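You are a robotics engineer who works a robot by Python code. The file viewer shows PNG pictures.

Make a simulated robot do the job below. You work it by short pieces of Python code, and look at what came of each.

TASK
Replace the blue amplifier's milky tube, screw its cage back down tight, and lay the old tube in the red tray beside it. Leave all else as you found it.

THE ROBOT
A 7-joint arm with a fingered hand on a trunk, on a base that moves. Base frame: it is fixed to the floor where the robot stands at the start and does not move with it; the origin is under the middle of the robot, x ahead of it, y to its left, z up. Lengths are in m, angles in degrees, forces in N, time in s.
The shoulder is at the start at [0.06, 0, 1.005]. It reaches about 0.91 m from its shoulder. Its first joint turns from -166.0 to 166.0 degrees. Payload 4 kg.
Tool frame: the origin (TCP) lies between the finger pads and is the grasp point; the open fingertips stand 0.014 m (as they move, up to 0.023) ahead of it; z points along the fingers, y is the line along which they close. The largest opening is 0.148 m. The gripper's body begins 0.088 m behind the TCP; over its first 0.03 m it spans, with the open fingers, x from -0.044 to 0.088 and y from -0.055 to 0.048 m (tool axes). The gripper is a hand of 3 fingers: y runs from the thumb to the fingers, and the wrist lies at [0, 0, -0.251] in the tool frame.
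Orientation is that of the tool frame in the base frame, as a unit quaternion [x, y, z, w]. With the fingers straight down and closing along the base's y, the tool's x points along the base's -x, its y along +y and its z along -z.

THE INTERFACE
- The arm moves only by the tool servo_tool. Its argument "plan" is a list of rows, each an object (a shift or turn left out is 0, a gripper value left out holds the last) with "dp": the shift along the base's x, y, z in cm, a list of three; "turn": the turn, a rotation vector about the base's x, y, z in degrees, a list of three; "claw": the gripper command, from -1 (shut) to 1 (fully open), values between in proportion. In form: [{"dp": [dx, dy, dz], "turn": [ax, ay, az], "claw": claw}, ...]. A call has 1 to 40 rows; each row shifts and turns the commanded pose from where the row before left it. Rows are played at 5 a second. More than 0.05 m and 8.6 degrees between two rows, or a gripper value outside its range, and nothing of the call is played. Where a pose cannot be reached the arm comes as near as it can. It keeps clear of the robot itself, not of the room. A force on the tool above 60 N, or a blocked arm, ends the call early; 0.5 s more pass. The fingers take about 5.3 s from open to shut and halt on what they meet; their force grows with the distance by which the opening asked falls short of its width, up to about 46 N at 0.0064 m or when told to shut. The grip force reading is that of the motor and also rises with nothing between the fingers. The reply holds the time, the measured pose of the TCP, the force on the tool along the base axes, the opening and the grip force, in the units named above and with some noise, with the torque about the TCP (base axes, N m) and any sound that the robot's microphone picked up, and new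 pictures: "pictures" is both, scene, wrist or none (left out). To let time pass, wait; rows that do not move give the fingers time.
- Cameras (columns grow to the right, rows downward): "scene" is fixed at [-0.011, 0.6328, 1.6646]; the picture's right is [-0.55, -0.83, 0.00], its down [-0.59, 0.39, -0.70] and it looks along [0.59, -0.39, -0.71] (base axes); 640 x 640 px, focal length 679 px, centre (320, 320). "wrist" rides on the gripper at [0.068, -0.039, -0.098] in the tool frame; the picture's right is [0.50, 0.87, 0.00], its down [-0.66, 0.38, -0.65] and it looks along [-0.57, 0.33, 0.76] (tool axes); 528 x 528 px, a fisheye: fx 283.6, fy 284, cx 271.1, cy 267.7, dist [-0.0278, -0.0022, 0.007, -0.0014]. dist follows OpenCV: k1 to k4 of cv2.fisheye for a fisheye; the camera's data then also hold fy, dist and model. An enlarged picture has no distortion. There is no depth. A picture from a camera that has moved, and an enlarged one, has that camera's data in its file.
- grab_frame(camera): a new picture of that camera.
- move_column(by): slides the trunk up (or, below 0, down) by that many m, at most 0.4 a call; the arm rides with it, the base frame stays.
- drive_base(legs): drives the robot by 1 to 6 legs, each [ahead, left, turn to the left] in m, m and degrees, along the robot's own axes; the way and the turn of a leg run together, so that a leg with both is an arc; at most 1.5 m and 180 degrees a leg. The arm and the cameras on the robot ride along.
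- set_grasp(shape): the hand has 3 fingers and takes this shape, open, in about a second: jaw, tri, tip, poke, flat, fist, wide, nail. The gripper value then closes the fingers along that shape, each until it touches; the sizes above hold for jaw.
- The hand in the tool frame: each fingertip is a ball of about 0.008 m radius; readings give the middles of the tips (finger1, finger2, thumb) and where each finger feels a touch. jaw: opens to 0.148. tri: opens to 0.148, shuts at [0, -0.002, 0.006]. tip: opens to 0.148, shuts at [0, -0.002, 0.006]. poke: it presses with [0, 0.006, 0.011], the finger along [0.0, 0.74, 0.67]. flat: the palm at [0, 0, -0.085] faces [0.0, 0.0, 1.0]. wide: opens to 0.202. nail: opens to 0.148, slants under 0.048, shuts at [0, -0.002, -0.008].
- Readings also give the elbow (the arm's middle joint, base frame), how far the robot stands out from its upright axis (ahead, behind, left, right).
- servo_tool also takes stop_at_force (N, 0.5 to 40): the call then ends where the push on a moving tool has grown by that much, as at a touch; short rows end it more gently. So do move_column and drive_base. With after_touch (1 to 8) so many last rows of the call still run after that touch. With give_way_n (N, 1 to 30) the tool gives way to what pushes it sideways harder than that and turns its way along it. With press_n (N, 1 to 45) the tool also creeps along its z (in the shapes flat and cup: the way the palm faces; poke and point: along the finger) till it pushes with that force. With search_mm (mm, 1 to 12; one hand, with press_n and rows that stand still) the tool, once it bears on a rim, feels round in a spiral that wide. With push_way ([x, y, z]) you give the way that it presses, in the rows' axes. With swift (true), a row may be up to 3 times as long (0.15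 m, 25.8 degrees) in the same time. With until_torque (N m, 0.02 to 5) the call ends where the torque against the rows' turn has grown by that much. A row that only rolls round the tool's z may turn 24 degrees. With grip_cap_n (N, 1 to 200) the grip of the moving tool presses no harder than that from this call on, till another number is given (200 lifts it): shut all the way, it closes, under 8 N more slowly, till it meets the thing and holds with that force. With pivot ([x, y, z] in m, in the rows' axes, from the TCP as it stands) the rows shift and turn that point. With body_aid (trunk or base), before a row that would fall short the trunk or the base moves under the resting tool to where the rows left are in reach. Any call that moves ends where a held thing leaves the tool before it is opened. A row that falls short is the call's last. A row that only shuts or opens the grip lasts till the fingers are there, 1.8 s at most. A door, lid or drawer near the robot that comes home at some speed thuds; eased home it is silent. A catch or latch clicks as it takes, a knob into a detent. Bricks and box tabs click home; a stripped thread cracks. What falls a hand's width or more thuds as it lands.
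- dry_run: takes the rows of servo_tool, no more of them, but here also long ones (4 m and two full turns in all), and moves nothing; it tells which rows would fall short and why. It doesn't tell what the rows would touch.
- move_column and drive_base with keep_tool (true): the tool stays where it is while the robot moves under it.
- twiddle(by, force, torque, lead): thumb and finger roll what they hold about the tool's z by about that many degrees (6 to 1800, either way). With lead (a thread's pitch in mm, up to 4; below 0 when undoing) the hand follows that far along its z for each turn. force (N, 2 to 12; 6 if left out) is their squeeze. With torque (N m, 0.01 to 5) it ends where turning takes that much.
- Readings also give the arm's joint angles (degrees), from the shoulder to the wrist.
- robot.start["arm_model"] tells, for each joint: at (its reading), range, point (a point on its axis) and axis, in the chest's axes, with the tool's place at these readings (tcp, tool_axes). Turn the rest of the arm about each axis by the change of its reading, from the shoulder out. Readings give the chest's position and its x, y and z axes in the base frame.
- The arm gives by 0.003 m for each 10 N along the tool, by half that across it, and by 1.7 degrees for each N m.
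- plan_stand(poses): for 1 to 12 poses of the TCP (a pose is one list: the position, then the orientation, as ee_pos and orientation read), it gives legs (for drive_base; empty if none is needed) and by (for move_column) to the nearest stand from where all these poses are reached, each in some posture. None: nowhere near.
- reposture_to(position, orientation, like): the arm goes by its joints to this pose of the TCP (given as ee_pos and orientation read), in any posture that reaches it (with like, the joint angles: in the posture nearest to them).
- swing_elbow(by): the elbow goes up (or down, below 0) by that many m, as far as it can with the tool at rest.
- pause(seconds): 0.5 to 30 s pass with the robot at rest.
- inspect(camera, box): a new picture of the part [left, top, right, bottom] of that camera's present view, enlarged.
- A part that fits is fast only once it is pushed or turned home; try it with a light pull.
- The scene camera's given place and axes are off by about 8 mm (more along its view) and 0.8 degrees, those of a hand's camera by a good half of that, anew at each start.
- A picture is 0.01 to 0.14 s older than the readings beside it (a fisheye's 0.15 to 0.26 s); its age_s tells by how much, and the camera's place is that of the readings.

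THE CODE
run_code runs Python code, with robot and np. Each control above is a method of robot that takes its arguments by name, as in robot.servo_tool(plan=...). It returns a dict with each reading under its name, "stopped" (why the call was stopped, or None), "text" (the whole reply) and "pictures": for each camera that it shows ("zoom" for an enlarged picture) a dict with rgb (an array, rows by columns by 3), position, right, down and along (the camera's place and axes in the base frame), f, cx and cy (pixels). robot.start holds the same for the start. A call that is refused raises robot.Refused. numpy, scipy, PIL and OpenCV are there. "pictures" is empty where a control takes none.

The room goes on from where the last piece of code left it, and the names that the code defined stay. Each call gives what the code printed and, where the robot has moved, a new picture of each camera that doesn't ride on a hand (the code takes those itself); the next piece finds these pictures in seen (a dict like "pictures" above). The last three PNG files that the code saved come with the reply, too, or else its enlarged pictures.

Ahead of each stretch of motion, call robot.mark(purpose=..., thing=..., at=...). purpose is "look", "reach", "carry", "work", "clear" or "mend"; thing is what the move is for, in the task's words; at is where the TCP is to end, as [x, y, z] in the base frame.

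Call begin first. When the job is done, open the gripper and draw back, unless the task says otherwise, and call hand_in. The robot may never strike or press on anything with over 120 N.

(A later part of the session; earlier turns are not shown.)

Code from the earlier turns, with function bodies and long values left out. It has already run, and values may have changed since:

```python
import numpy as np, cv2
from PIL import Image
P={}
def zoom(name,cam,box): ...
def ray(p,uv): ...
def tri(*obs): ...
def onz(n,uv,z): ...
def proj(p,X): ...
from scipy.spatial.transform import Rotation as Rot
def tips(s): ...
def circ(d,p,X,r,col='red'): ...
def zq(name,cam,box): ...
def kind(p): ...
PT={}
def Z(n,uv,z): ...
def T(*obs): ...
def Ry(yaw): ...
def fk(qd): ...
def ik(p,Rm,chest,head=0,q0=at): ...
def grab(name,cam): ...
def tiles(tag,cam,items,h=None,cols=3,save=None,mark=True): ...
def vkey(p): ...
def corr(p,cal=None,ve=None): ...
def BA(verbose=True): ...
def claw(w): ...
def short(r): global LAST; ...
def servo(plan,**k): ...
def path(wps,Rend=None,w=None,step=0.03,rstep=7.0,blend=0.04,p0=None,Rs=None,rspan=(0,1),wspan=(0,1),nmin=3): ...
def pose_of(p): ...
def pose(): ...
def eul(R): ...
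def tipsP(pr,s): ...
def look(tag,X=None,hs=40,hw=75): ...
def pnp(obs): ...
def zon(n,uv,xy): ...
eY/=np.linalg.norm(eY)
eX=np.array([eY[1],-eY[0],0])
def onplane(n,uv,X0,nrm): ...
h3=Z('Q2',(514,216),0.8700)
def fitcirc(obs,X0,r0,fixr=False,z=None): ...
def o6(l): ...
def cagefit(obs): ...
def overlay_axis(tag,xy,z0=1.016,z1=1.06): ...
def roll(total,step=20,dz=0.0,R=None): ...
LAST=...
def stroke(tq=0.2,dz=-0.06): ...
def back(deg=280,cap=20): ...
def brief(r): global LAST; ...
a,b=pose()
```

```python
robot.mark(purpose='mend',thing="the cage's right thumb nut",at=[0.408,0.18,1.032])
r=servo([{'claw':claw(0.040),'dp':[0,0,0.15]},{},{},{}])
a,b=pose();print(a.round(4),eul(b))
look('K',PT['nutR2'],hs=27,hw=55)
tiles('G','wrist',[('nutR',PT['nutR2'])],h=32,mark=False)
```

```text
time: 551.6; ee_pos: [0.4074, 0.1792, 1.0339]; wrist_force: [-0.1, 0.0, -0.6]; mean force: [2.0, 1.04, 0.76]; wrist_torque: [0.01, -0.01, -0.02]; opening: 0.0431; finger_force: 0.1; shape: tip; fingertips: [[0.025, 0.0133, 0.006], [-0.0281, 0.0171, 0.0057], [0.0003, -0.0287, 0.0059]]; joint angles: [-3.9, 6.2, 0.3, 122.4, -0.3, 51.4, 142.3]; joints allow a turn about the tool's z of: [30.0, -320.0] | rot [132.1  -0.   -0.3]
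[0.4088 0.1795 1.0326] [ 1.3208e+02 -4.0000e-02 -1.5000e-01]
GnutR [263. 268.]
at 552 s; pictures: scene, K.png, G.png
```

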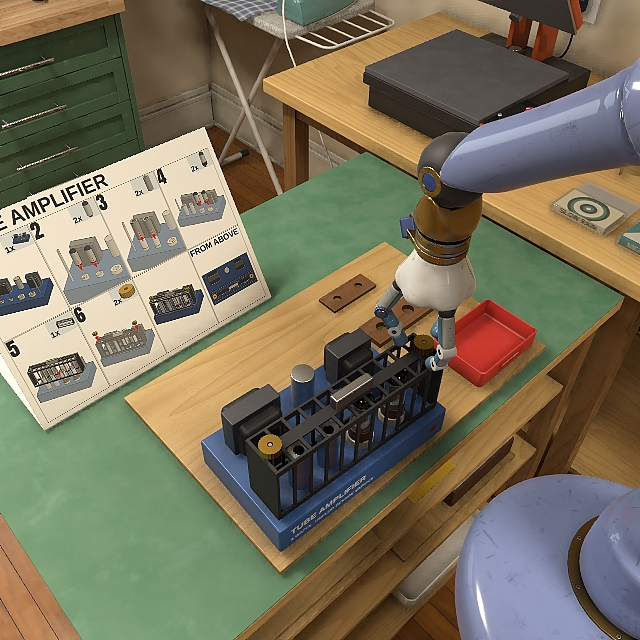

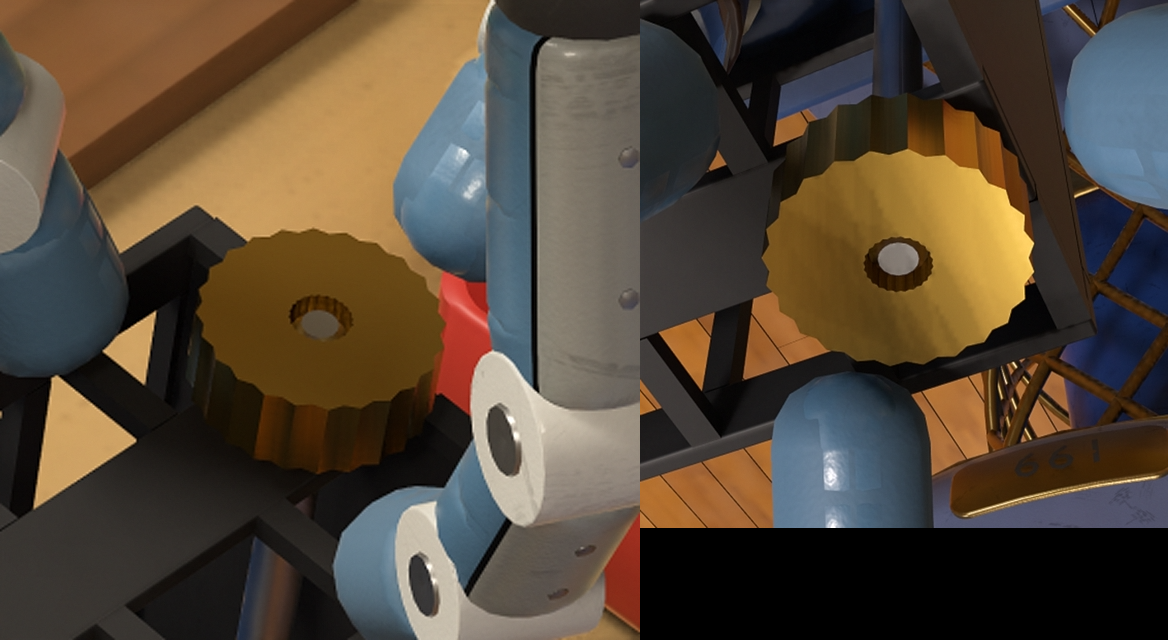

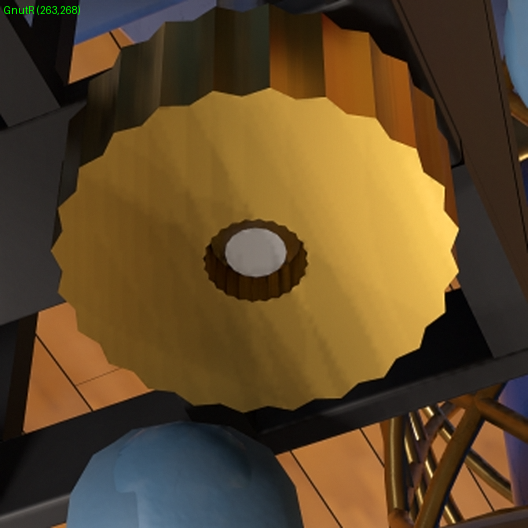

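```python
A=P['EnutR']['rgb'][223:343,183:303];B=P['GnutR']['rgb'][200:320,196:316];C_=P['GnutL']['rgb'][192:312,165:285]
Image.fromarray(cv2.resize(np.hstack([A,B,C_]),None,fx=5,fy=5,interpolation=cv2.INTER_CUBIC)).save('cmp.png')
print(Z('GnutR',(256,260),1.030)-a, proj(P['Kw'],a+b.apply([0,0,0.002])))
```

```text
[ 0.00071923  0.00100922 -0.00258399] [255.0178802  266.84399347]
at 552 s; pictures: cmp.png
```

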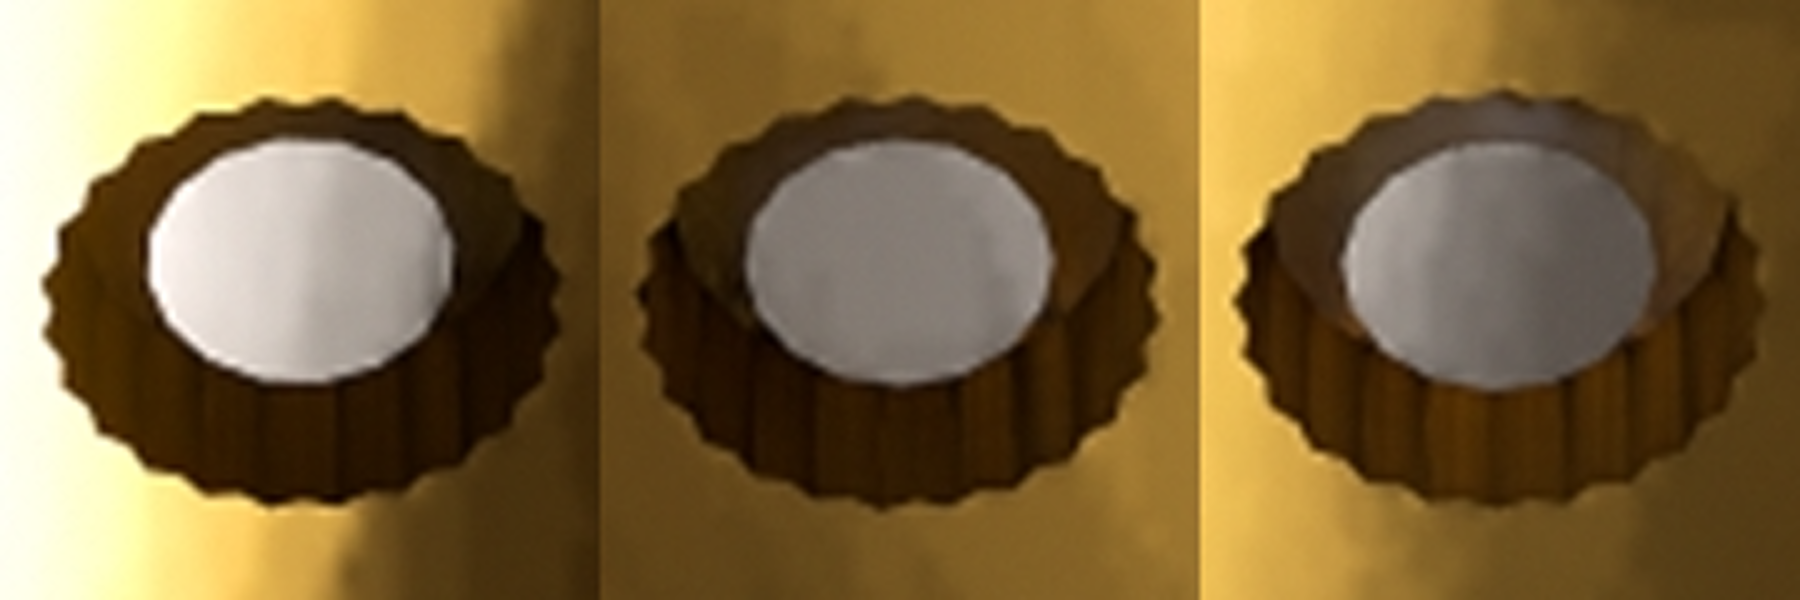

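```python
robot.mark(purpose='work',thing="the cage's right thumb nut",at=[0.409,0.180,1.030])
r=servo([{'turn':[0,0,s],'dp':[0.1*s/120,0.07*s/120,0]} for s in [10,20,20,20,20,20,10]]+[{'claw':claw(0.028),'dp':[0,0,-0.2]},{'claw':-1},{},{}],grip_cap_n=36)
a,b=pose();print(a.round(4),eul(b))
look('K',PT['nutR2'],hs=27,hw=55)
```

```text
time: 554.4; ee_pos: [0.4085, 0.1786, 1.0313]; wrist_force: [-0.3, -2.6, 0.2]; mean force: [-0.46, -2.26, -0.3]; wrist_torque: [0.01, -0.03, 0.06]; opening: 0.0287; finger_force: 36.0; shape: tip; fingertips: [[0.015, 0.0074, 0.0028], [-0.0138, 0.0068, 0.0033], [-0.0006, -0.0184, 0.0042]]; touch: [[0.0112, 0.0061, 0.0025], [-0.0105, 0.0065, 0.0026], [0.0022, -0.0133, 0.0029]]; joint angles: [3.6, 6.5, 8.0, 122.5, -1.1, 51.1, 22.8]; joints allow a turn about the tool's z of: [150.0, -200.0] | rot [-107.8    0.    -0. ]
[0.4074 0.1797 1.0304] [-1.0791e+02 -3.0000e-02 -1.0000e-02]
at 554 s; pictures: scene, K.png
```

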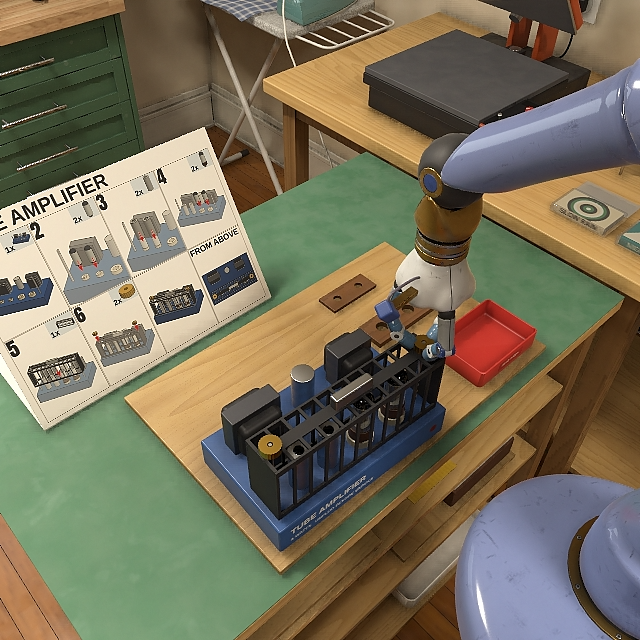

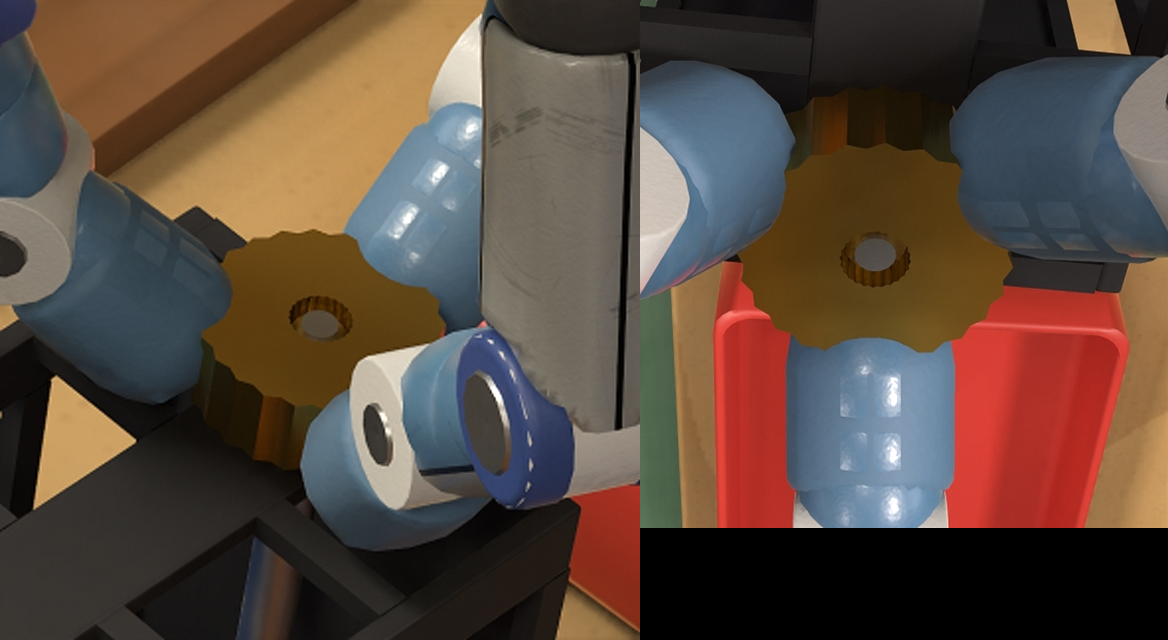

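```python
ims=[P['Kw']['rgb'][70:400,70:400]];f0=np.array(LAST['fingertips'])
for i in range(8):
    r=robot.servo_tool(plan=[{'turn':[0,0,-2.5],'dp':[0,0,-0.025 if i<1 else 0]}]*2,until_torque=0.3);LAST=r
    sl=np.abs(np.array(r['fingertips'])-f0).max()
    print(r['wrist_torque'],r['wrist_force'],eul(pose()[1])[0],r['stopped'],r.get('heard'),r['fingertips'],round(sl,4))
    look('K',PT['nutR2'],hs=27,hw=55);ims.append(P['Kw']['rgb'][70:400,70:400])
    if r['wrist_torque'][2]>0.32 or r.get('heard') or sl>0.004 or r['stopped']: break
while len(ims)%5: ims.append(ims[0]*0)
Image.fromarray(np.vstack([np.hstack(ims[i:i+5]) for i in range(0,len(ims),5)])).save('cmp.png')
tiles('G','wrist',[('nutR',PT['nutR2'])],h=32,mark=False)
```

```text
[-0.01, -0.01, 0.08] [-2.2, -2.4, 0.2] -112.79 None None [[0.0164, 0.0064, 0.0029], [-0.0136, 0.0078, 0.003], [-0.0006, -0.0184, 0.0042]] 0.0014
[-0.01, -0.01, 0.03] [-1.0, -3.1, 0.0] -117.7 None None [[0.0156, 0.0058, 0.0039], [-0.0132, 0.0098, 0.0028], [0.0004, -0.0171, 0.0025]] 0.003
[-0.03, 0.05, 0.01] [-0.5, 0.1, -0.4] -122.98 None None [[0.0158, 0.0053, 0.0035], [-0.0131, 0.0101, 0.0047], [0.0004, -0.0171, 0.0025]] 0.0033
[-0.07, 0.03, 0.13] [-0.4, 0.4, -1.0] -127.68 None None [[0.0149, 0.0042, 0.0034], [-0.0128, 0.0117, 0.004], [0.0004, -0.0171, 0.0025]] 0.0049
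GnutR [261. 265.]
at 557 s; pictures: scene, K.png, cmp.png, G.png
```

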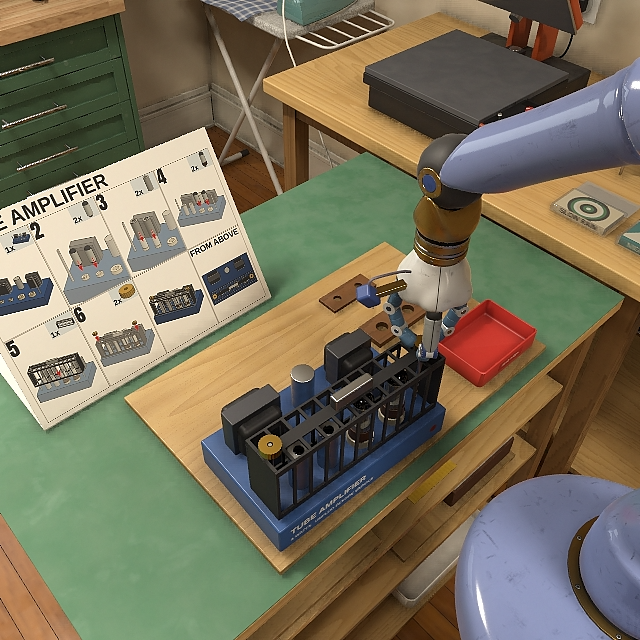

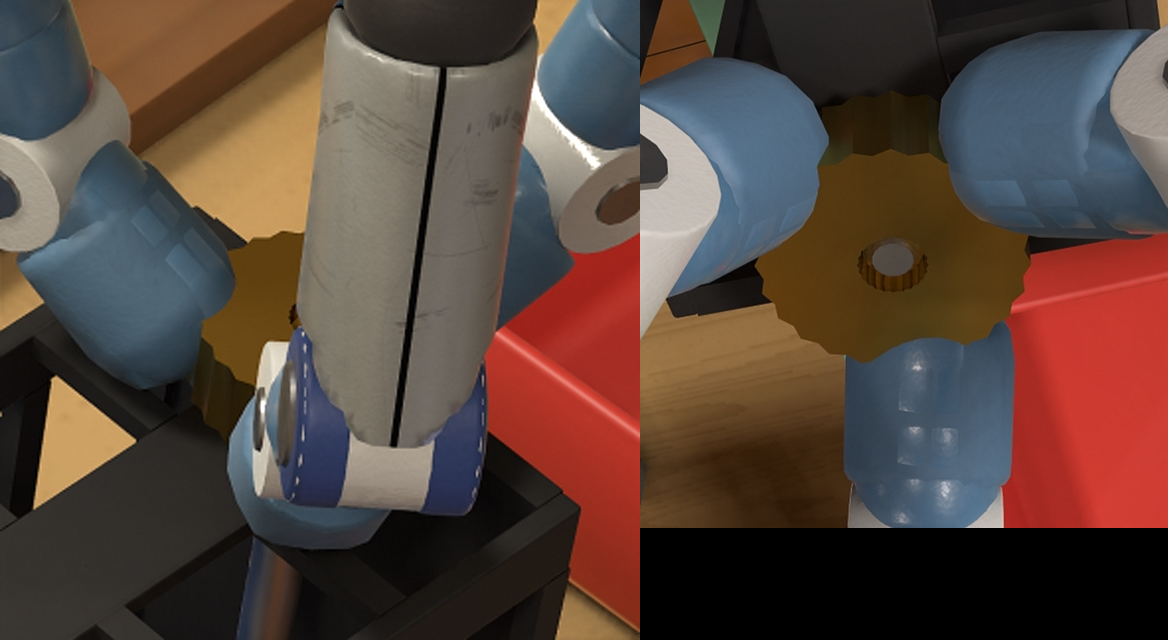

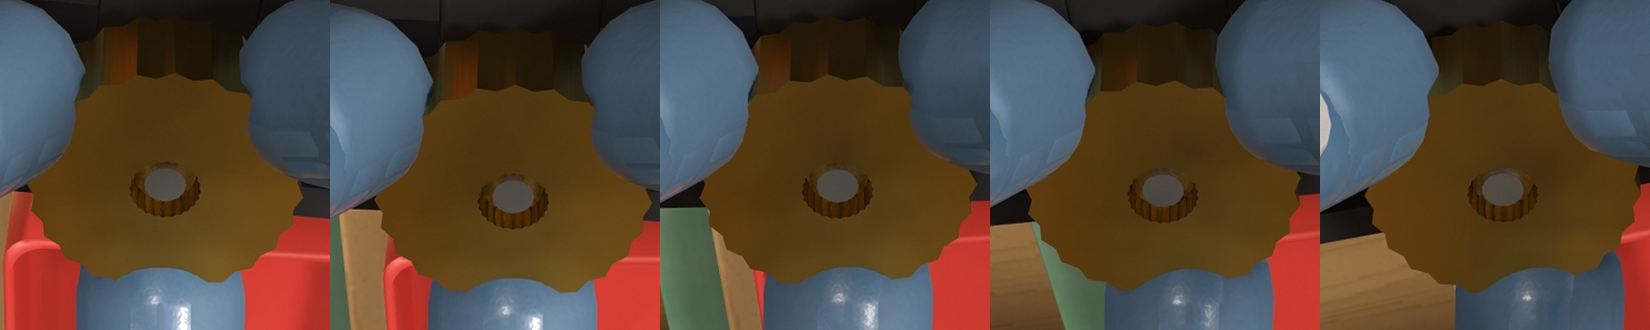

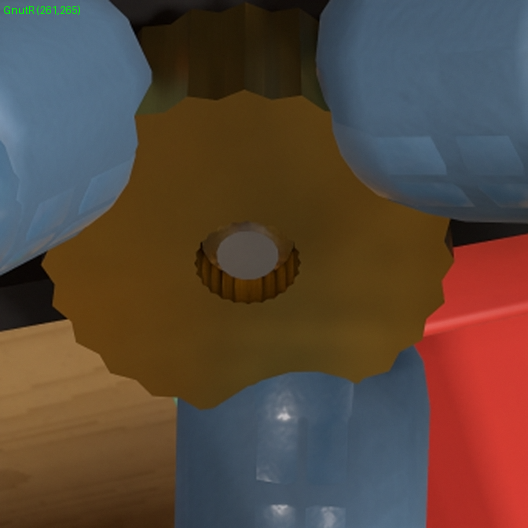

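```python
robot.mark(purpose='mend',thing="the cage's right thumb nut",at=[0.409,0.180,1.030])
r=servo([{'claw':claw(0.032)},{},{},{}])
a,b=pose();print(a.round(4),eul(b))
look('K',PT['nutR2'],hs=27,hw=55)
print(proj(P['Kw'],a+b.apply([0,0,0.0])))
```

```text
time: 558.6; ee_pos: [0.4082, 0.18, 1.0315]; wrist_force: [-0.6, 0.2, -0.7]; mean force: [-0.26, -0.04, 0.73]; wrist_torque: [0.02, 0.03, 0.0]; opening: 0.0324; finger_force: 0.1; shape: tip; fingertips: [[0.0175, 0.0042, 0.0026], [-0.0154, 0.0137, 0.0041], [-0.0006, -0.0191, 0.0034]]; touch: [[0.0108, 0.0041, 0.0034], [-0.0097, 0.0076, 0.0046], [-0.0009, -0.0125, 0.0023]]; joint angles: [2.1, 6.7, 6.4, 122.4, -0.5, 51.0, 42.4]; joints allow a turn about the tool's z of: [130.0, -220.0] | rot [-127.9    0.     0.4]
[0.4099 0.1806 1.03  ] [-1.2783e+02 -1.0000e-01  3.5000e-01]
[259.90196385 255.40256807]
at 559 s; pictures: scene, K.png
```

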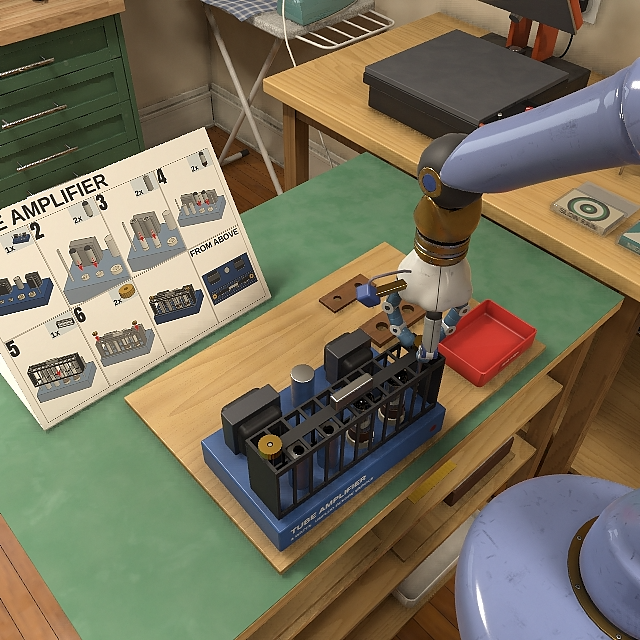

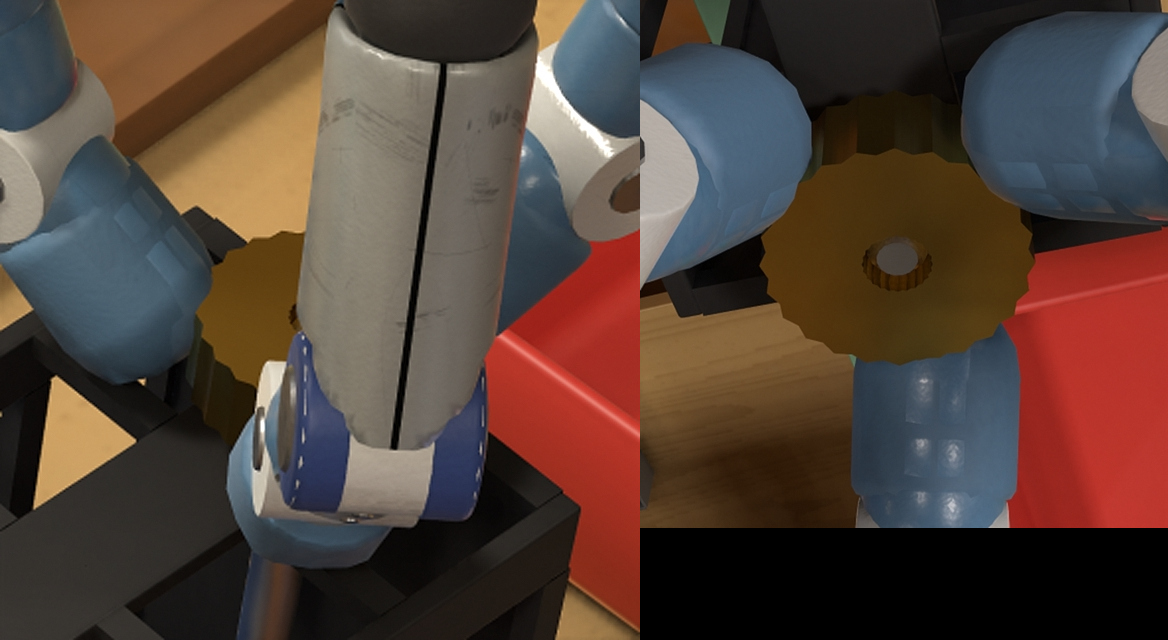

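```python
r=servo([{'claw':claw(0.042),'dp':[0,0,0.15]},{},{},{'claw':claw(0.031)},{}])
r=servo([{'dp':[0,0,-0.13]},{},{}])
look('K0',PT['nutR2'],hs=27,hw=55)
r=servo([{'claw':-1},{},{},{}],grip_cap_n=36)
a,b=pose();print(a.round(4),eul(b))
look('K',PT['nutR2'],hs=27,hw=55)
```

```text
time: 560.7; ee_pos: [0.4089, 0.1797, 1.0334]; wrist_force: [0.7, -0.6, 1.5]; mean force: [0.51, -0.56, 0.21]; wrist_torque: [0.04, 0.01, -0.01]; opening: 0.028; finger_force: 3.3; shape: tip; fingertips: [[0.0148, 0.0088, 0.0046], [-0.0159, 0.0084, 0.0041], [0.0003, -0.0185, 0.0046]]; touch: [[0.0099, 0.006, 0.0038], [-0.0105, 0.0056, 0.004], [-0.0009, -0.0129, 0.0054]]; joint angles: [2.1, 6.5, 6.4, 122.1, -0.5, 51.4, 42.4]; joints allow a turn about the tool's z of: [130.0, -220.0] | rot [-127.9    0.     0.4]
time: 561.4; ee_pos: [0.4064, 0.1787, 1.0326]; wrist_force: [0.0, -0.7, 1.3]; mean force: [0.49, -0.24, 0.99]; wrist_torque: [0.0, 0.02, 0.02]; opening: 0.0323; finger_force: 0.0; shape: tip; fingertips: [[0.021, 0.0119, 0.0055], [-0.02, 0.0118, 0.0057], [0.0001, -0.0219, 0.0048]]; touch: [-, -, [-0.0032, -0.0241, 0.0142]]; joint angles: [2.2, 6.5, 6.3, 122.5, -0.5, 51.1, 42.4]; joints allow a turn about the tool's z of: [130.0, -220.0]; stopped in row 3: the held thing left the tool; the commanded pose is now the measured one | rot [-127.9    0.     0.4]
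time: 563.4; ee_pos: [0.4066, 0.1814, 1.0313]; wrist_force: [-1.7, 4.6, 0.0]; mean force: [-0.9, 2.27, 1.48]; wrist_torque: [-0.04, -0.01, 0.03]; opening: 0.0214; finger_force: 35.5; shape: tip; fingertips: [[0.0149, 0.0046, 0.0041], [-0.0154, 0.0102, 0.005], [0.0002, -0.0155, 0.0042]]; touch: [[0.011, 0.0024, 0.0034], [-0.0124, 0.0073, 0.0042], [0.0001, -0.0101, 0.0037]]; joint angles: [2.1, 6.5, 6.4, 122.6, -0.5, 51.0, 42.6]; joints allow a turn about the tool's z of: [130.0, -220.0] | rot [-1.279e+02  1.000e-01  2.000e-01]
[0.4078 0.1826 1.0298] [-1.2785e+02  8.0000e-02  2.8000e-01]
at 563 s; pictures: scene, K0.png, K.png
```

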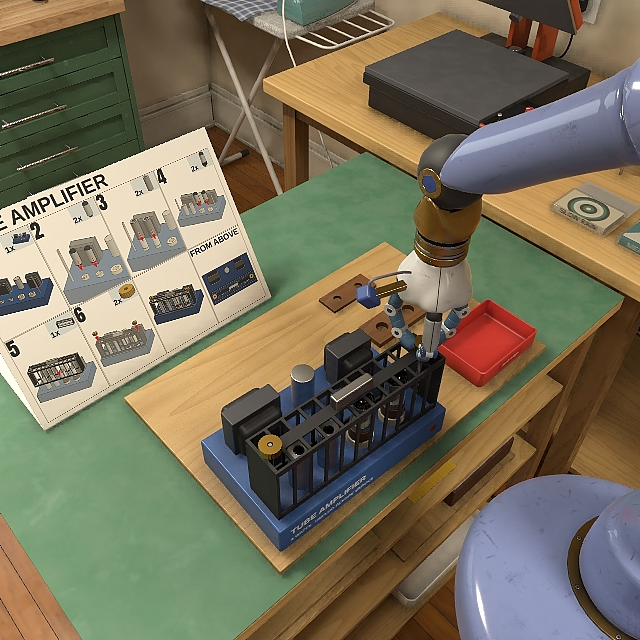

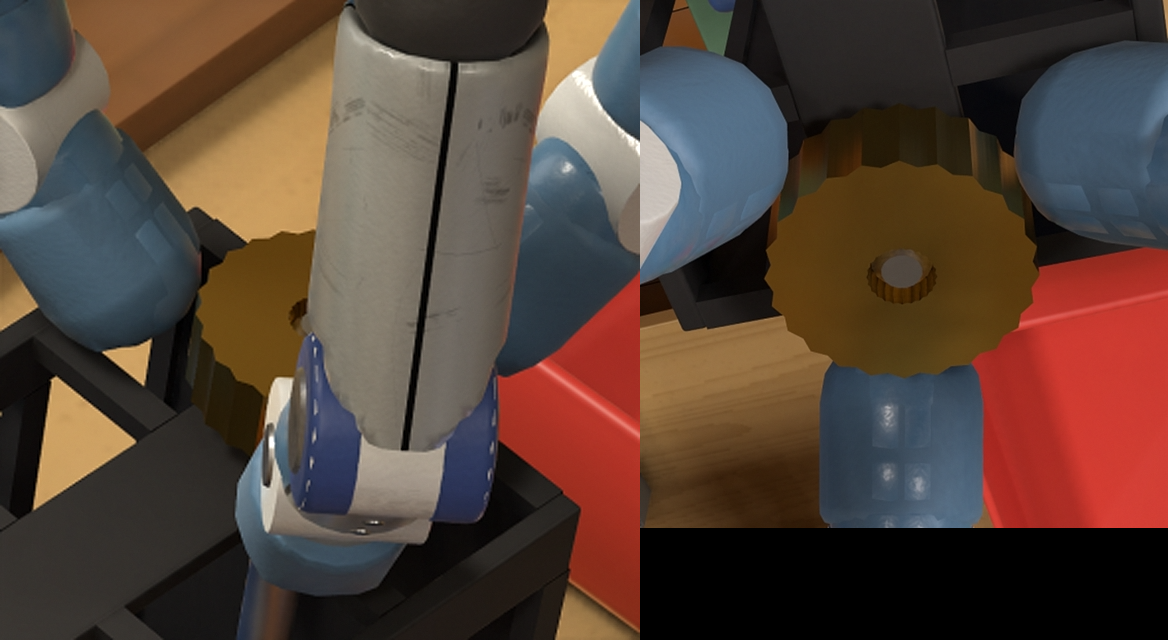

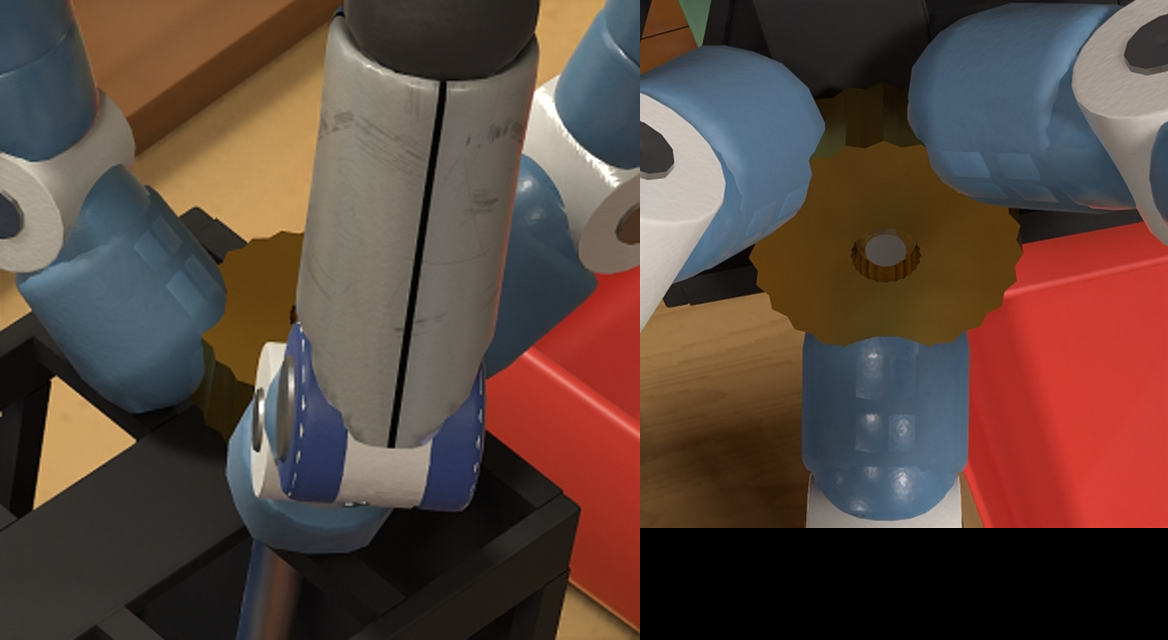

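```python
robot.mark(purpose='work',thing="the cage's right thumb nut",at=[0.409,0.180,1.030])
def fang(r): return np.degrees([np.arctan2(t[1],t[0]) for t in r['fingertips']]).round(0)
ims=[P['Kw']['rgb'][70:400,70:400]]
for i in range(7):
    r=robot.servo_tool(plan=[{'turn':[0,0,-2.5],'dp':[-0.015,0.05,0] if i==0 else [0,0,0]}]*2,until_torque=0.3);LAST=r
    dev=np.abs((fang(r)-[30,150,-90]+180)%360-180).max()
    print(r['wrist_torque'],r['wrist_force'],eul(pose()[1])[0],r['stopped'],r.get('heard'),fang(r),[t[2] for t in r['fingertips']],r['finger_force'])
    look('K',PT['nutR2'],hs=27,hw=55);ims.append(P['Kw']['rgb'][70:400,70:400])
    if r['wrist_torque'][2]>0.32 or r.get('heard') or dev>24 or r['stopped'] or min(t[2] for t in r['fingertips'])<0.002: break
while len(ims)%4: ims.append(ims[0]*0)
Image.fromarray(np.vstack([np.hstack(ims[i:i+4]) for i in range(0,len(ims),4)])).save('cmp.png')
tiles('G','wrist',[('nutR',PT['nutR2'])],h=32,mark=False)
```

```text
[-0.11, -0.04, 0.25] [-1.9, 2.1, -0.5] -132.42 None None [ 17. 143. -89.] [0.0041, 0.0048, 0.0042] 36.0
[-0.04, -0.03, 0.29] [-2.2, 1.9, 0.3] -137.4 None None [ 17. 142. -91.] [0.0041, 0.0053, 0.0041] 36.0
[-0.05, 0.01, 0.38] [-0.2, 3.5, -0.3] -142.15 None None [ 12. 145. -92.] [0.0051, 0.005, 0.0031] 35.6
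GnutR [265. 267.]
at 566 s; pictures: scene, K.png, cmp.png, G.png
```

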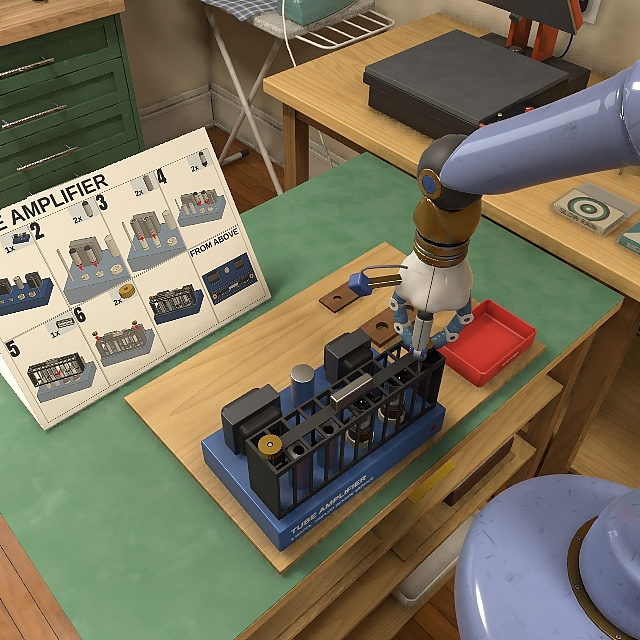

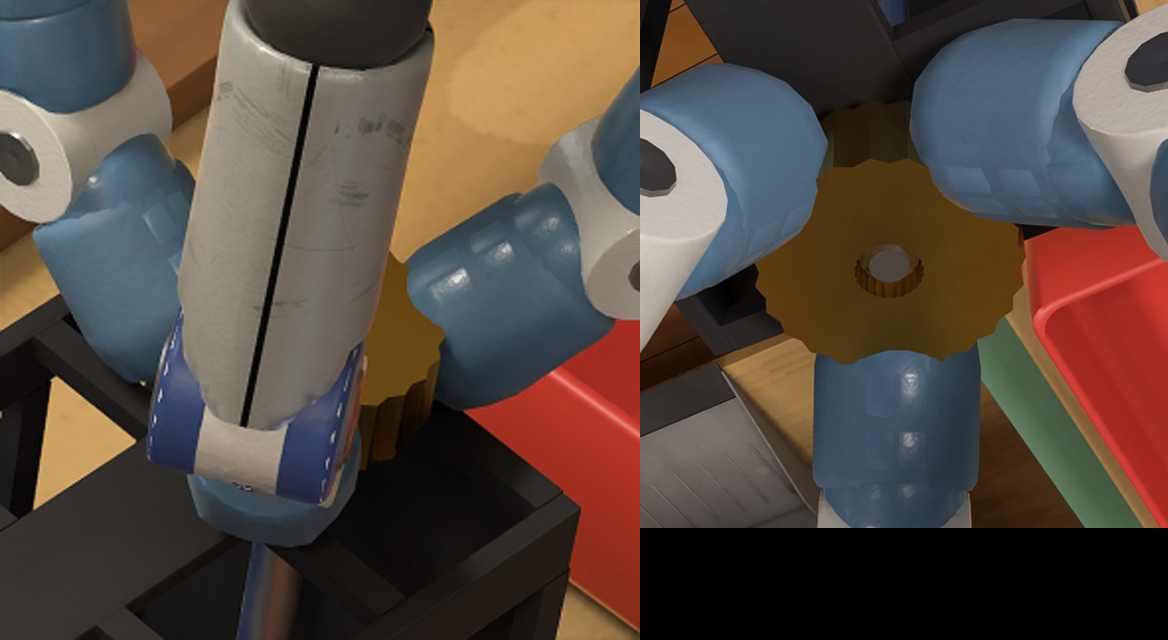

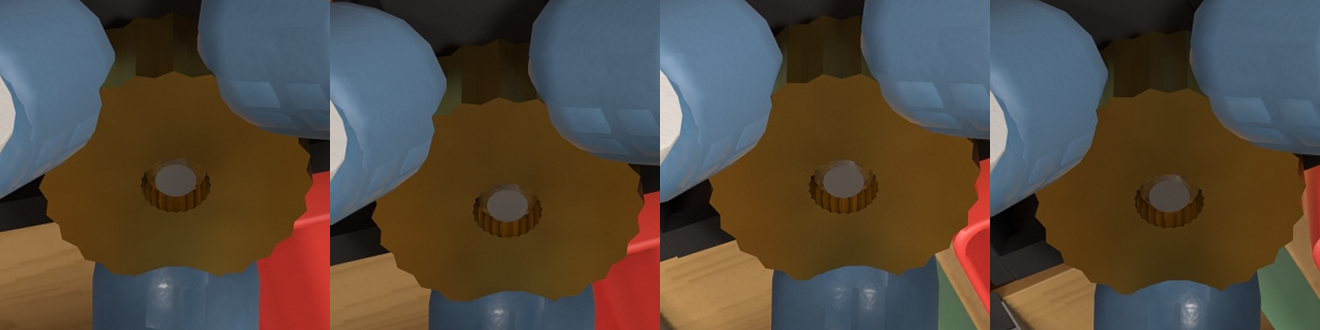

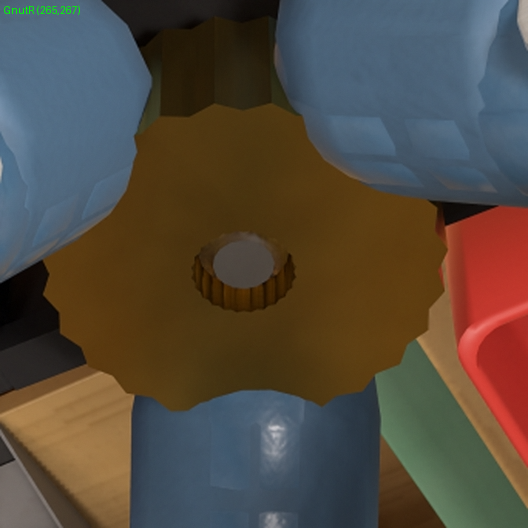

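```python
def finger_pts(pn,uvs,az=30,side=-1):
    pr,Rr=pose_of(P[pn]);e=np.array([np.cos(np.radians(az)),np.sin(np.radians(az)),0]);nn=np.array([-e[1],e[0],0])*side;out=[]
    for uv in uvs:
        o,d=ray(corr(pn,None,{}),uv);o=Rr.inv().apply(o-pr);d=Rr.inv().apply(d);X=o+d*(0.0095-o@nn)/(d@nn);out.append((round(float(X@e),4),round(float(X[2]),4)))
    return out
print('open44',finger_pts('W2',[(366,210),(428,252)]),finger_pts('W2',[(191,222),(115,249)],-90,1))
print('handle',finger_pts('W4',[(218,236),(143,254)],-90,1))
zoom('Y','scene',[425,280,545,400]);zoom('Y2','scene',[405,245,465,305]);
```

```text
open44 [(0.044, -0.0094), (0.0549, -0.0413)] [(0.0397, -0.0151), (0.0571, -0.0418)]
handle [(0.0288, -0.0162), (0.0491, -0.0391)]
at 566 s; pictures: Y.png, Y2.png
```

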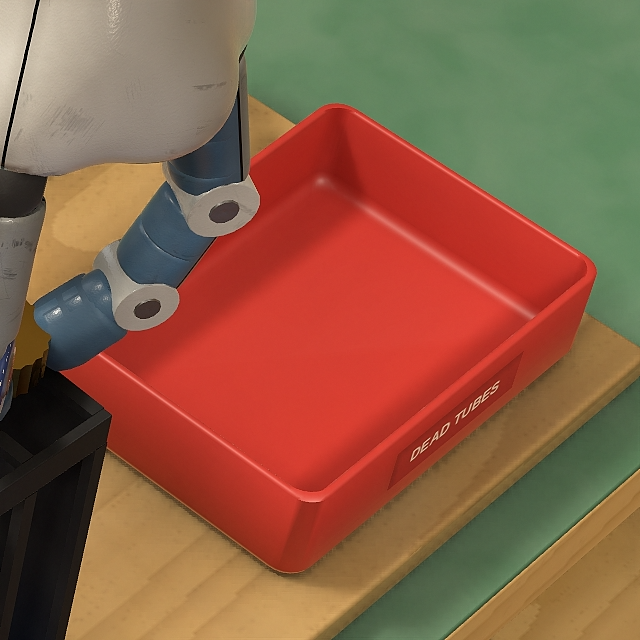

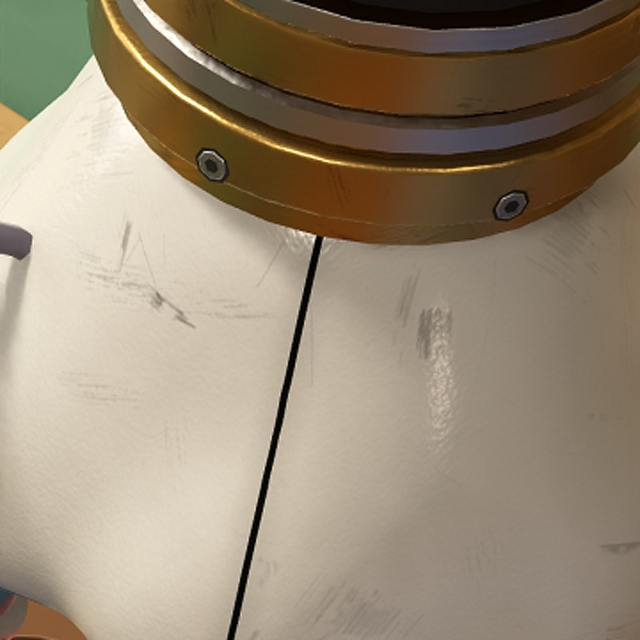

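```python
cb=Z('Y',(292,574),0.861);zr=zon('Y',(310,502),cb)[2];print(cb,zr)
def XY(p): return np.array([p@eX,p@eY]).round(4)
print('inner front',XY(Z('Y',(450,379),zr)),'inner back',XY(Z('Y',(280,146),zr)),'inner left',XY(Z('Y',(200,423),zr)),'inner right',XY(Z('Y',(460,180),zr)))
print('outer',[XY(Z('Y',uv,zr)) for uv in [(455,386),(277,139),(195,429),(463,174)]])
print('floor',zon('Y',(322,183),Z('Y',(337,112),zr)))
def frame(a,tau,at_pick):
    # a: horizontal unit vector; tool x has +a component
    c,s=np.cos(np.radians(tau)),np.sin(np.radians(tau));zz=np.array([0,0,1.])
    if at_pick: z=c*a-s*zz;x=s*a+c*zz
    else: z=-s*a-c*zz;x=c*a-s*zz
    return Rot.from_matrix(np.array([x,np.cross(z,x),z]).T)
def azv(az): return np.array([np.cos(np.radians(az)),np.sin(np.radians(az)),0])
ch=np.array([0,0.1547,1.125]);qn=np.array(LAST['joint angles'])
for az in (8.7,-20,-45,-81.3):
    qq,e=ik([0.596,-0.019,0.912],frame(azv(az),30,True),ch,0,qn);print('pick',az,qq,e,[(j+ch).round(2) for j in fk(qq)[2][3:6:2]])
for az in (98.7,-60,-81.3,-100):
    qq,e=ik([0.457,-0.008,0.885],frame(azv(az),30,False),ch,0,qn);print('place',az,qq,e,[(j+ch).round(2) for j in fk(qq)[2][3:6:2]])
```

```text
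[0.401  0.0517 0.861 ] 0.8922
inner front [ 0.4065 -0.0765] inner back [ 0.4996 -0.1167] inner left [ 0.4438 -0.0098] inner right [ 0.4539 -0.1455]
outer [array([ 0.404 , -0.0753]), array([ 0.5021, -0.1185]), array([ 0.4433, -0.0069]), array([ 0.4547, -0.1483])]
floor [ 0.5123 -0.0651  0.8618]
pick 8.7 [ 58.  49.  29. 120. -45. -35.  84.] 0.0 [array([ 0.22, -0.07,  1.32]), array([ 0.38, -0.05,  1.04])]
pick -20 [ 20.  42.   4. 127.   5. -50.  86.] 0.0 [array([0.3 , 0.07, 1.35]), array([0.4 , 0.06, 1.04])]
pick -45 [ -9.  46. -14. 120.  49. -42.  85.] 0.0 [array([0.32, 0.19, 1.33]), array([0.44, 0.13, 1.03])]
pick -81.3 [ -2.  55.   3.  92. 102. -65.  53.] 0.0 [array([0.36, 0.17, 1.29]), array([0.56, 0.19, 1.04])]
place 98.7 [ -4.  34. -11. 123. -57.  27.  38.] 0.0 [array([0.28, 0.16, 1.38]), array([0.44, 0.12, 1.1 ])]
place -60 [ 24.  51. -10.  86.  22.  73. 106.] 0.0 [array([0.32, 0.03, 1.31]), array([ 0.52, -0.12,  1.1 ])]
place -81.3 [ 27.  48. -11.  93.  32.  66. 115.] 0.0 [array([0.3 , 0.02, 1.32]), array([ 0.48, -0.13,  1.1 ])]
place -100 [ 28.  44. -12. 102.  41.  59. 122.] 0.0 [array([0.29, 0.03, 1.34]), array([ 0.44, -0.13,  1.1 ])]
at 566 s; pictures: none, as the robot has not moved
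```

```python
def handpts(r):
    out=[]
    for az in (30,150,-90):
        e=azv(az);J=[(r,0.006,0.0085),(r+0.012,-0.014,0.0125),(0.040+0.56*r,-0.041,0.0135),(0.033,-0.09,0.012)]
        for A,B in zip(J[:-1],J[1:]):
            for t in np.linspace(0,1,5):
                q_=np.array(A)*(1-t)+np.array(B)*t;out.append(list(e*q_[0]+[0,0,q_[1]])+[q_[2]])
    return np.array(out)
FL=Rot.from_euler('z',180,degrees=True);GP=np.array([0,-0.0075,0.003])
def clear(az,X,Y,r,tau=30,zc=0.883):
    R=frame(azv(az),tau,False)*FL;c=X*eX+Y*eY+[0,0,zc];H=handpts(r);W=R.apply(H[:,:3]-GP)+c;rad=H[:,3]
    W=np.vstack([W,c+azv(az)*0.018,c-azv(az)*0.04,c-azv(az)*0.052]);rad=np.r_[rad,0.0145,0.018,0.009]
    x=W@eX;y=W@eY;din=np.minimum.reduce([x-0.4065,0.4996-x,y+0.1455,-0.0098-y]);h=np.maximum(W[:,2]-0.8925,0)
    d=np.where(h>0,np.hypot(np.where(din>0,din,np.minimum(din+0.003,0)),h),din)-rad
    return d.min(),(W[:-3,2]-rad[:-3]).min()
for az in (-111,-101,-91,-81,-71,-61,-51):
    best=max((clear(az,X,Y,0.031)[0],X,Y) for X in np.arange(0.44,0.47,0.001) for Y in np.arange(-0.10,-0.05,0.002))
    print(az,np.round(best,4),np.round(clear(az,best[1],best[2],0.0255),4),np.round(clear(az,best[1],best[2],0.031),4))
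RP=frame(azv(-90),30,True)*FL;tubeG=np.array([h3[0],h3[1],0.917]);tcpP=tubeG-RP.apply(GP);H=handpts(0.035);print(tcpP,(RP.apply(H[:,:3])[:,2]+tcpP[2]-H[:,3]).min())
pre=tcpP-0.045*RP.apply([0,0,1]);p0,Rs=pose()
rows=path([[p0[0],p0[1],1.085],[pre[0],pre[1]+0.02,1.04],pre],RP,p0=p0,Rs=Rs,step=0.03,rstep=7,rspan=(0.15,0.9),blend=0.04)
print(len(rows),robot.dry_run(plan=rows)['text'])
```

```text
-111 [-0.0037  0.462  -0.062 ] [-0.002   0.8609] [-0.0037  0.8585]
-101 [-0.0046  0.463  -0.064 ] [-0.0037  0.8609] [-0.0046  0.8585]
-91 [-0.0041  0.454  -0.066 ] [-0.0041  0.8609] [-0.0041  0.8585]
-81 [-0.0022  0.452  -0.07  ] [-8.000e-04  8.609e-01] [-0.0022  0.8585]
-71 [-0.0052  0.445  -0.066 ] [-0.004   0.8609] [-0.0052  0.8585]
-61 [-0.0086  0.44   -0.062 ] [-0.0061  0.8609] [-0.0086  0.8585]
-51 [-0.0131  0.44   -0.054 ] [-0.0099  0.8609] [-0.0131  0.8585]
[ 0.6038     -0.01650192  0.9185    ] 0.87775
17 every row is in reach
fingertips at the last pose, as now bent (base frame): [[0.608, 0.024, 0.926], [0.614, 0.008, 0.952], [0.589, 0.017, 0.939]]
at 566 s; pictures: scene
```

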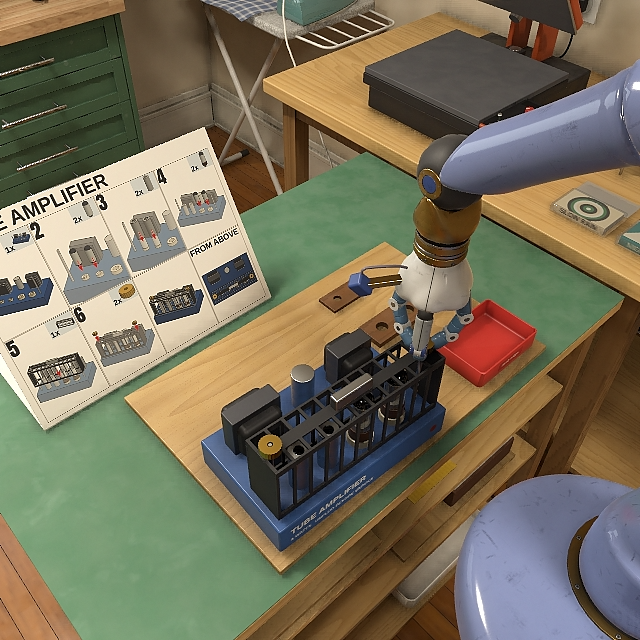

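```python
def clear2(az,X,Y,r,tau,inc):
    R=frame(azv(az),tau-inc,False)*FL;s,c_=np.sin(np.radians(inc)),np.cos(np.radians(inc));zc=0.863+0.016*c_+0.047*s
    c=X*eX+Y*eY+[0,0,zc];H=handpts(r);W=R.apply(H[:,:3]-GP)+c;rad=H[:,3]
    W=np.vstack([W,c+azv(az)*0.018,c-azv(az)*0.04,c-azv(az)*0.052]);rad=np.r_[rad,0.0145,0.018,0.009]
    x=W@eX;y=W@eY;din=np.minimum.reduce([x-0.4065,0.4996-x,y+0.1455,-0.0098-y]);h=np.maximum(W[:,2]-0.8925,0)
    d=np.where(h>0,np.hypot(np.where(din>0,din,np.minimum(din+0.003,0)),h),din)-rad
    return d.min(),(W[:-3,2]-rad[:-3]).min()
for tau,inc in ((27,5),(27,8),(27,12),(24,8)):
    best=max((clear2(-81.3,X,Y,0.031,tau,inc)[0],X,Y) for X in np.arange(0.44,0.47,0.001) for Y in np.arange(-0.10,-0.05,0.002))
    print(tau,inc,np.round(best,4),np.round(clear2(-81.3,best[1],best[2],0.031,tau,inc),4))
TAU=27
RP=frame(azv(-97),TAU,True)*FL;tcpP=tubeG-RP.apply(GP);H=handpts(0.034);print(tcpP,(RP.apply(H[:,:3])[:,2]+tcpP[2]-H[:,3]).min())
pre=tcpP-0.035*RP.apply([0,0,1])+[0,0,0.015]
rows=path([[p0[0],p0[1],1.085],[pre[0],pre[1]+0.01,1.05],pre],RP,p0=p0,Rs=Rs,step=0.025,rstep=6,rspan=(0.15,0.9),blend=0.04)
print(len(rows),robot.dry_run(plan=rows)['text'])
p=p0.copy();R=Rs;qq=qn
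for row in rows:
    p=p+np.array(row['dp'])/100;R=Rot.from_rotvec(np.radians(row['turn']))*R;qq,e=ik(p,R,ch,0,qq)
    print(p.round(3),'cam',(p+R.apply([0.0754,-0.0433,-0.108])).round(3),'wrist',(p+R.apply([0,0,-0.251])).round(3),qq,e)
print(tcpP+RP.apply([0.0754,-0.0433,-0.108]),tcpP+RP.apply([0,0,-0.251]))
```

```text
27 5 [ 3.00e-04  4.54e-01 -7.20e-02] [3.000e-04 8.617e-01]
27 8 [ 0.0021  0.454  -0.078 ] [0.0021 0.8653]
27 12 [ 0.0043  0.454  -0.08  ] [0.0043 0.8701]
24 8 [ 0.0026  0.454  -0.074 ] [0.0026 0.8666]
[ 0.60406986 -0.01736092  0.91836197] 0.8767226613908716
19 every row is in reach
fingertips at the last pose, as now bent (base frame): [[0.611, 0.014, 0.934], [0.616, -0.001, 0.961], [0.592, 0.01, 0.948]]
[0.408 0.182 1.039] cam [0.44  0.263 1.147] wrist [0.407 0.182 1.29 ] [  1.   6.   5. 122.  -1.  52.  57.] 0.0
[0.408 0.182 1.054] cam [0.44  0.263 1.162] wrist [0.407 0.182 1.305] [  1.   4.   5. 120.  -0.  55.  57.] 0.0
[0.413 0.178 1.075] cam [0.446 0.258 1.183] wrist [0.412 0.178 1.326] [  1.   3.   5. 117.  -0.  59.  56.] 0.0
[0.43  0.165 1.08 ] cam [0.463 0.25  1.185] wrist [0.434 0.173 1.331] [  1.   6.   4. 113.  -3.  62.  55.] 0.0
[0.448 0.151 1.078] cam [0.48  0.245 1.175] wrist [0.461 0.179 1.327] [ -0.  11.   4. 107.  -8.  65.  55.] 0.0
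[0.465 0.137 1.075] cam [0.496 0.24  1.162] wrist [0.488 0.185 1.32 ] [ -1.  16.   4. 102. -12.  69.  54.] 0.0
[0.483 0.123 1.072] cam [0.511 0.234 1.15 ] wrist [0.513 0.191 1.312] [ -2.  20.   3.  97. -17.  72.  53.] 0.0
[0.501 0.109 1.069] cam [0.526 0.227 1.137] wrist [0.537 0.197 1.301] [ -3.  25.   2.  92. -21.  75.  51.] 0.0
[0.518 0.095 1.066] cam [0.54  0.219 1.123] wrist [0.559 0.203 1.289] [ -5.  29.   1.  88. -26.  77.  49.] 0.0
[0.536 0.081 1.063] cam [0.553 0.21  1.11 ] wrist [0.579 0.208 1.275] [ -6.  34.   0.  83. -30.  80.  47.] 0.0
[0.554 0.067 1.059] cam [0.565 0.2   1.096] wrist [0.599 0.212 1.259] [ -7.  38.  -1.  78. -34.  82.  44.] 0.0
[0.571 0.053 1.056] cam [0.576 0.189 1.082] wrist [0.616 0.215 1.242] [ -7.  42.  -2.  74. -38.  84.  41.] 0.0
[0.589 0.039 1.051] cam [0.587 0.177 1.066] wrist [0.632 0.218 1.222] [ -8.  46.  -3.  70. -42.  85.  38.] 0.0
[0.602 0.027 1.038] cam [0.593 0.165 1.042] wrist [0.642 0.221 1.192] [ -9.  51.  -4.  67. -46.  85.  36.] 0.0
[0.608 0.021 1.017] cam [0.591 0.158 1.011] wrist [0.643 0.228 1.154] [-10.  54.  -5.  68. -50.  83.  37.] 0.0
[0.608 0.018 0.995] cam [0.583 0.154 0.979] wrist [0.637 0.237 1.114] [-12.  57.  -6.  70. -54.  82.  38.] 0.0
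[0.608 0.016 0.972] cam [0.581 0.151 0.954] wrist [0.635 0.238 1.086] [-12.  60.  -7.  70. -55.  81.  40.] 0.0
[0.608 0.014 0.957] cam [0.581 0.149 0.939] wrist [0.635 0.236 1.071] [-12.  61.  -7.  70. -55.  80.  41.] 0.0
[0.608 0.014 0.949] cam [0.581 0.148 0.931] wrist [0.635 0.236 1.063] [-12.  62.  -7.  69. -55.  80.  41.] 0.0
[0.57699163 0.11740318 0.90021105] [0.63132504 0.20461471 1.03231359]
at 566 s; pictures: scene
```

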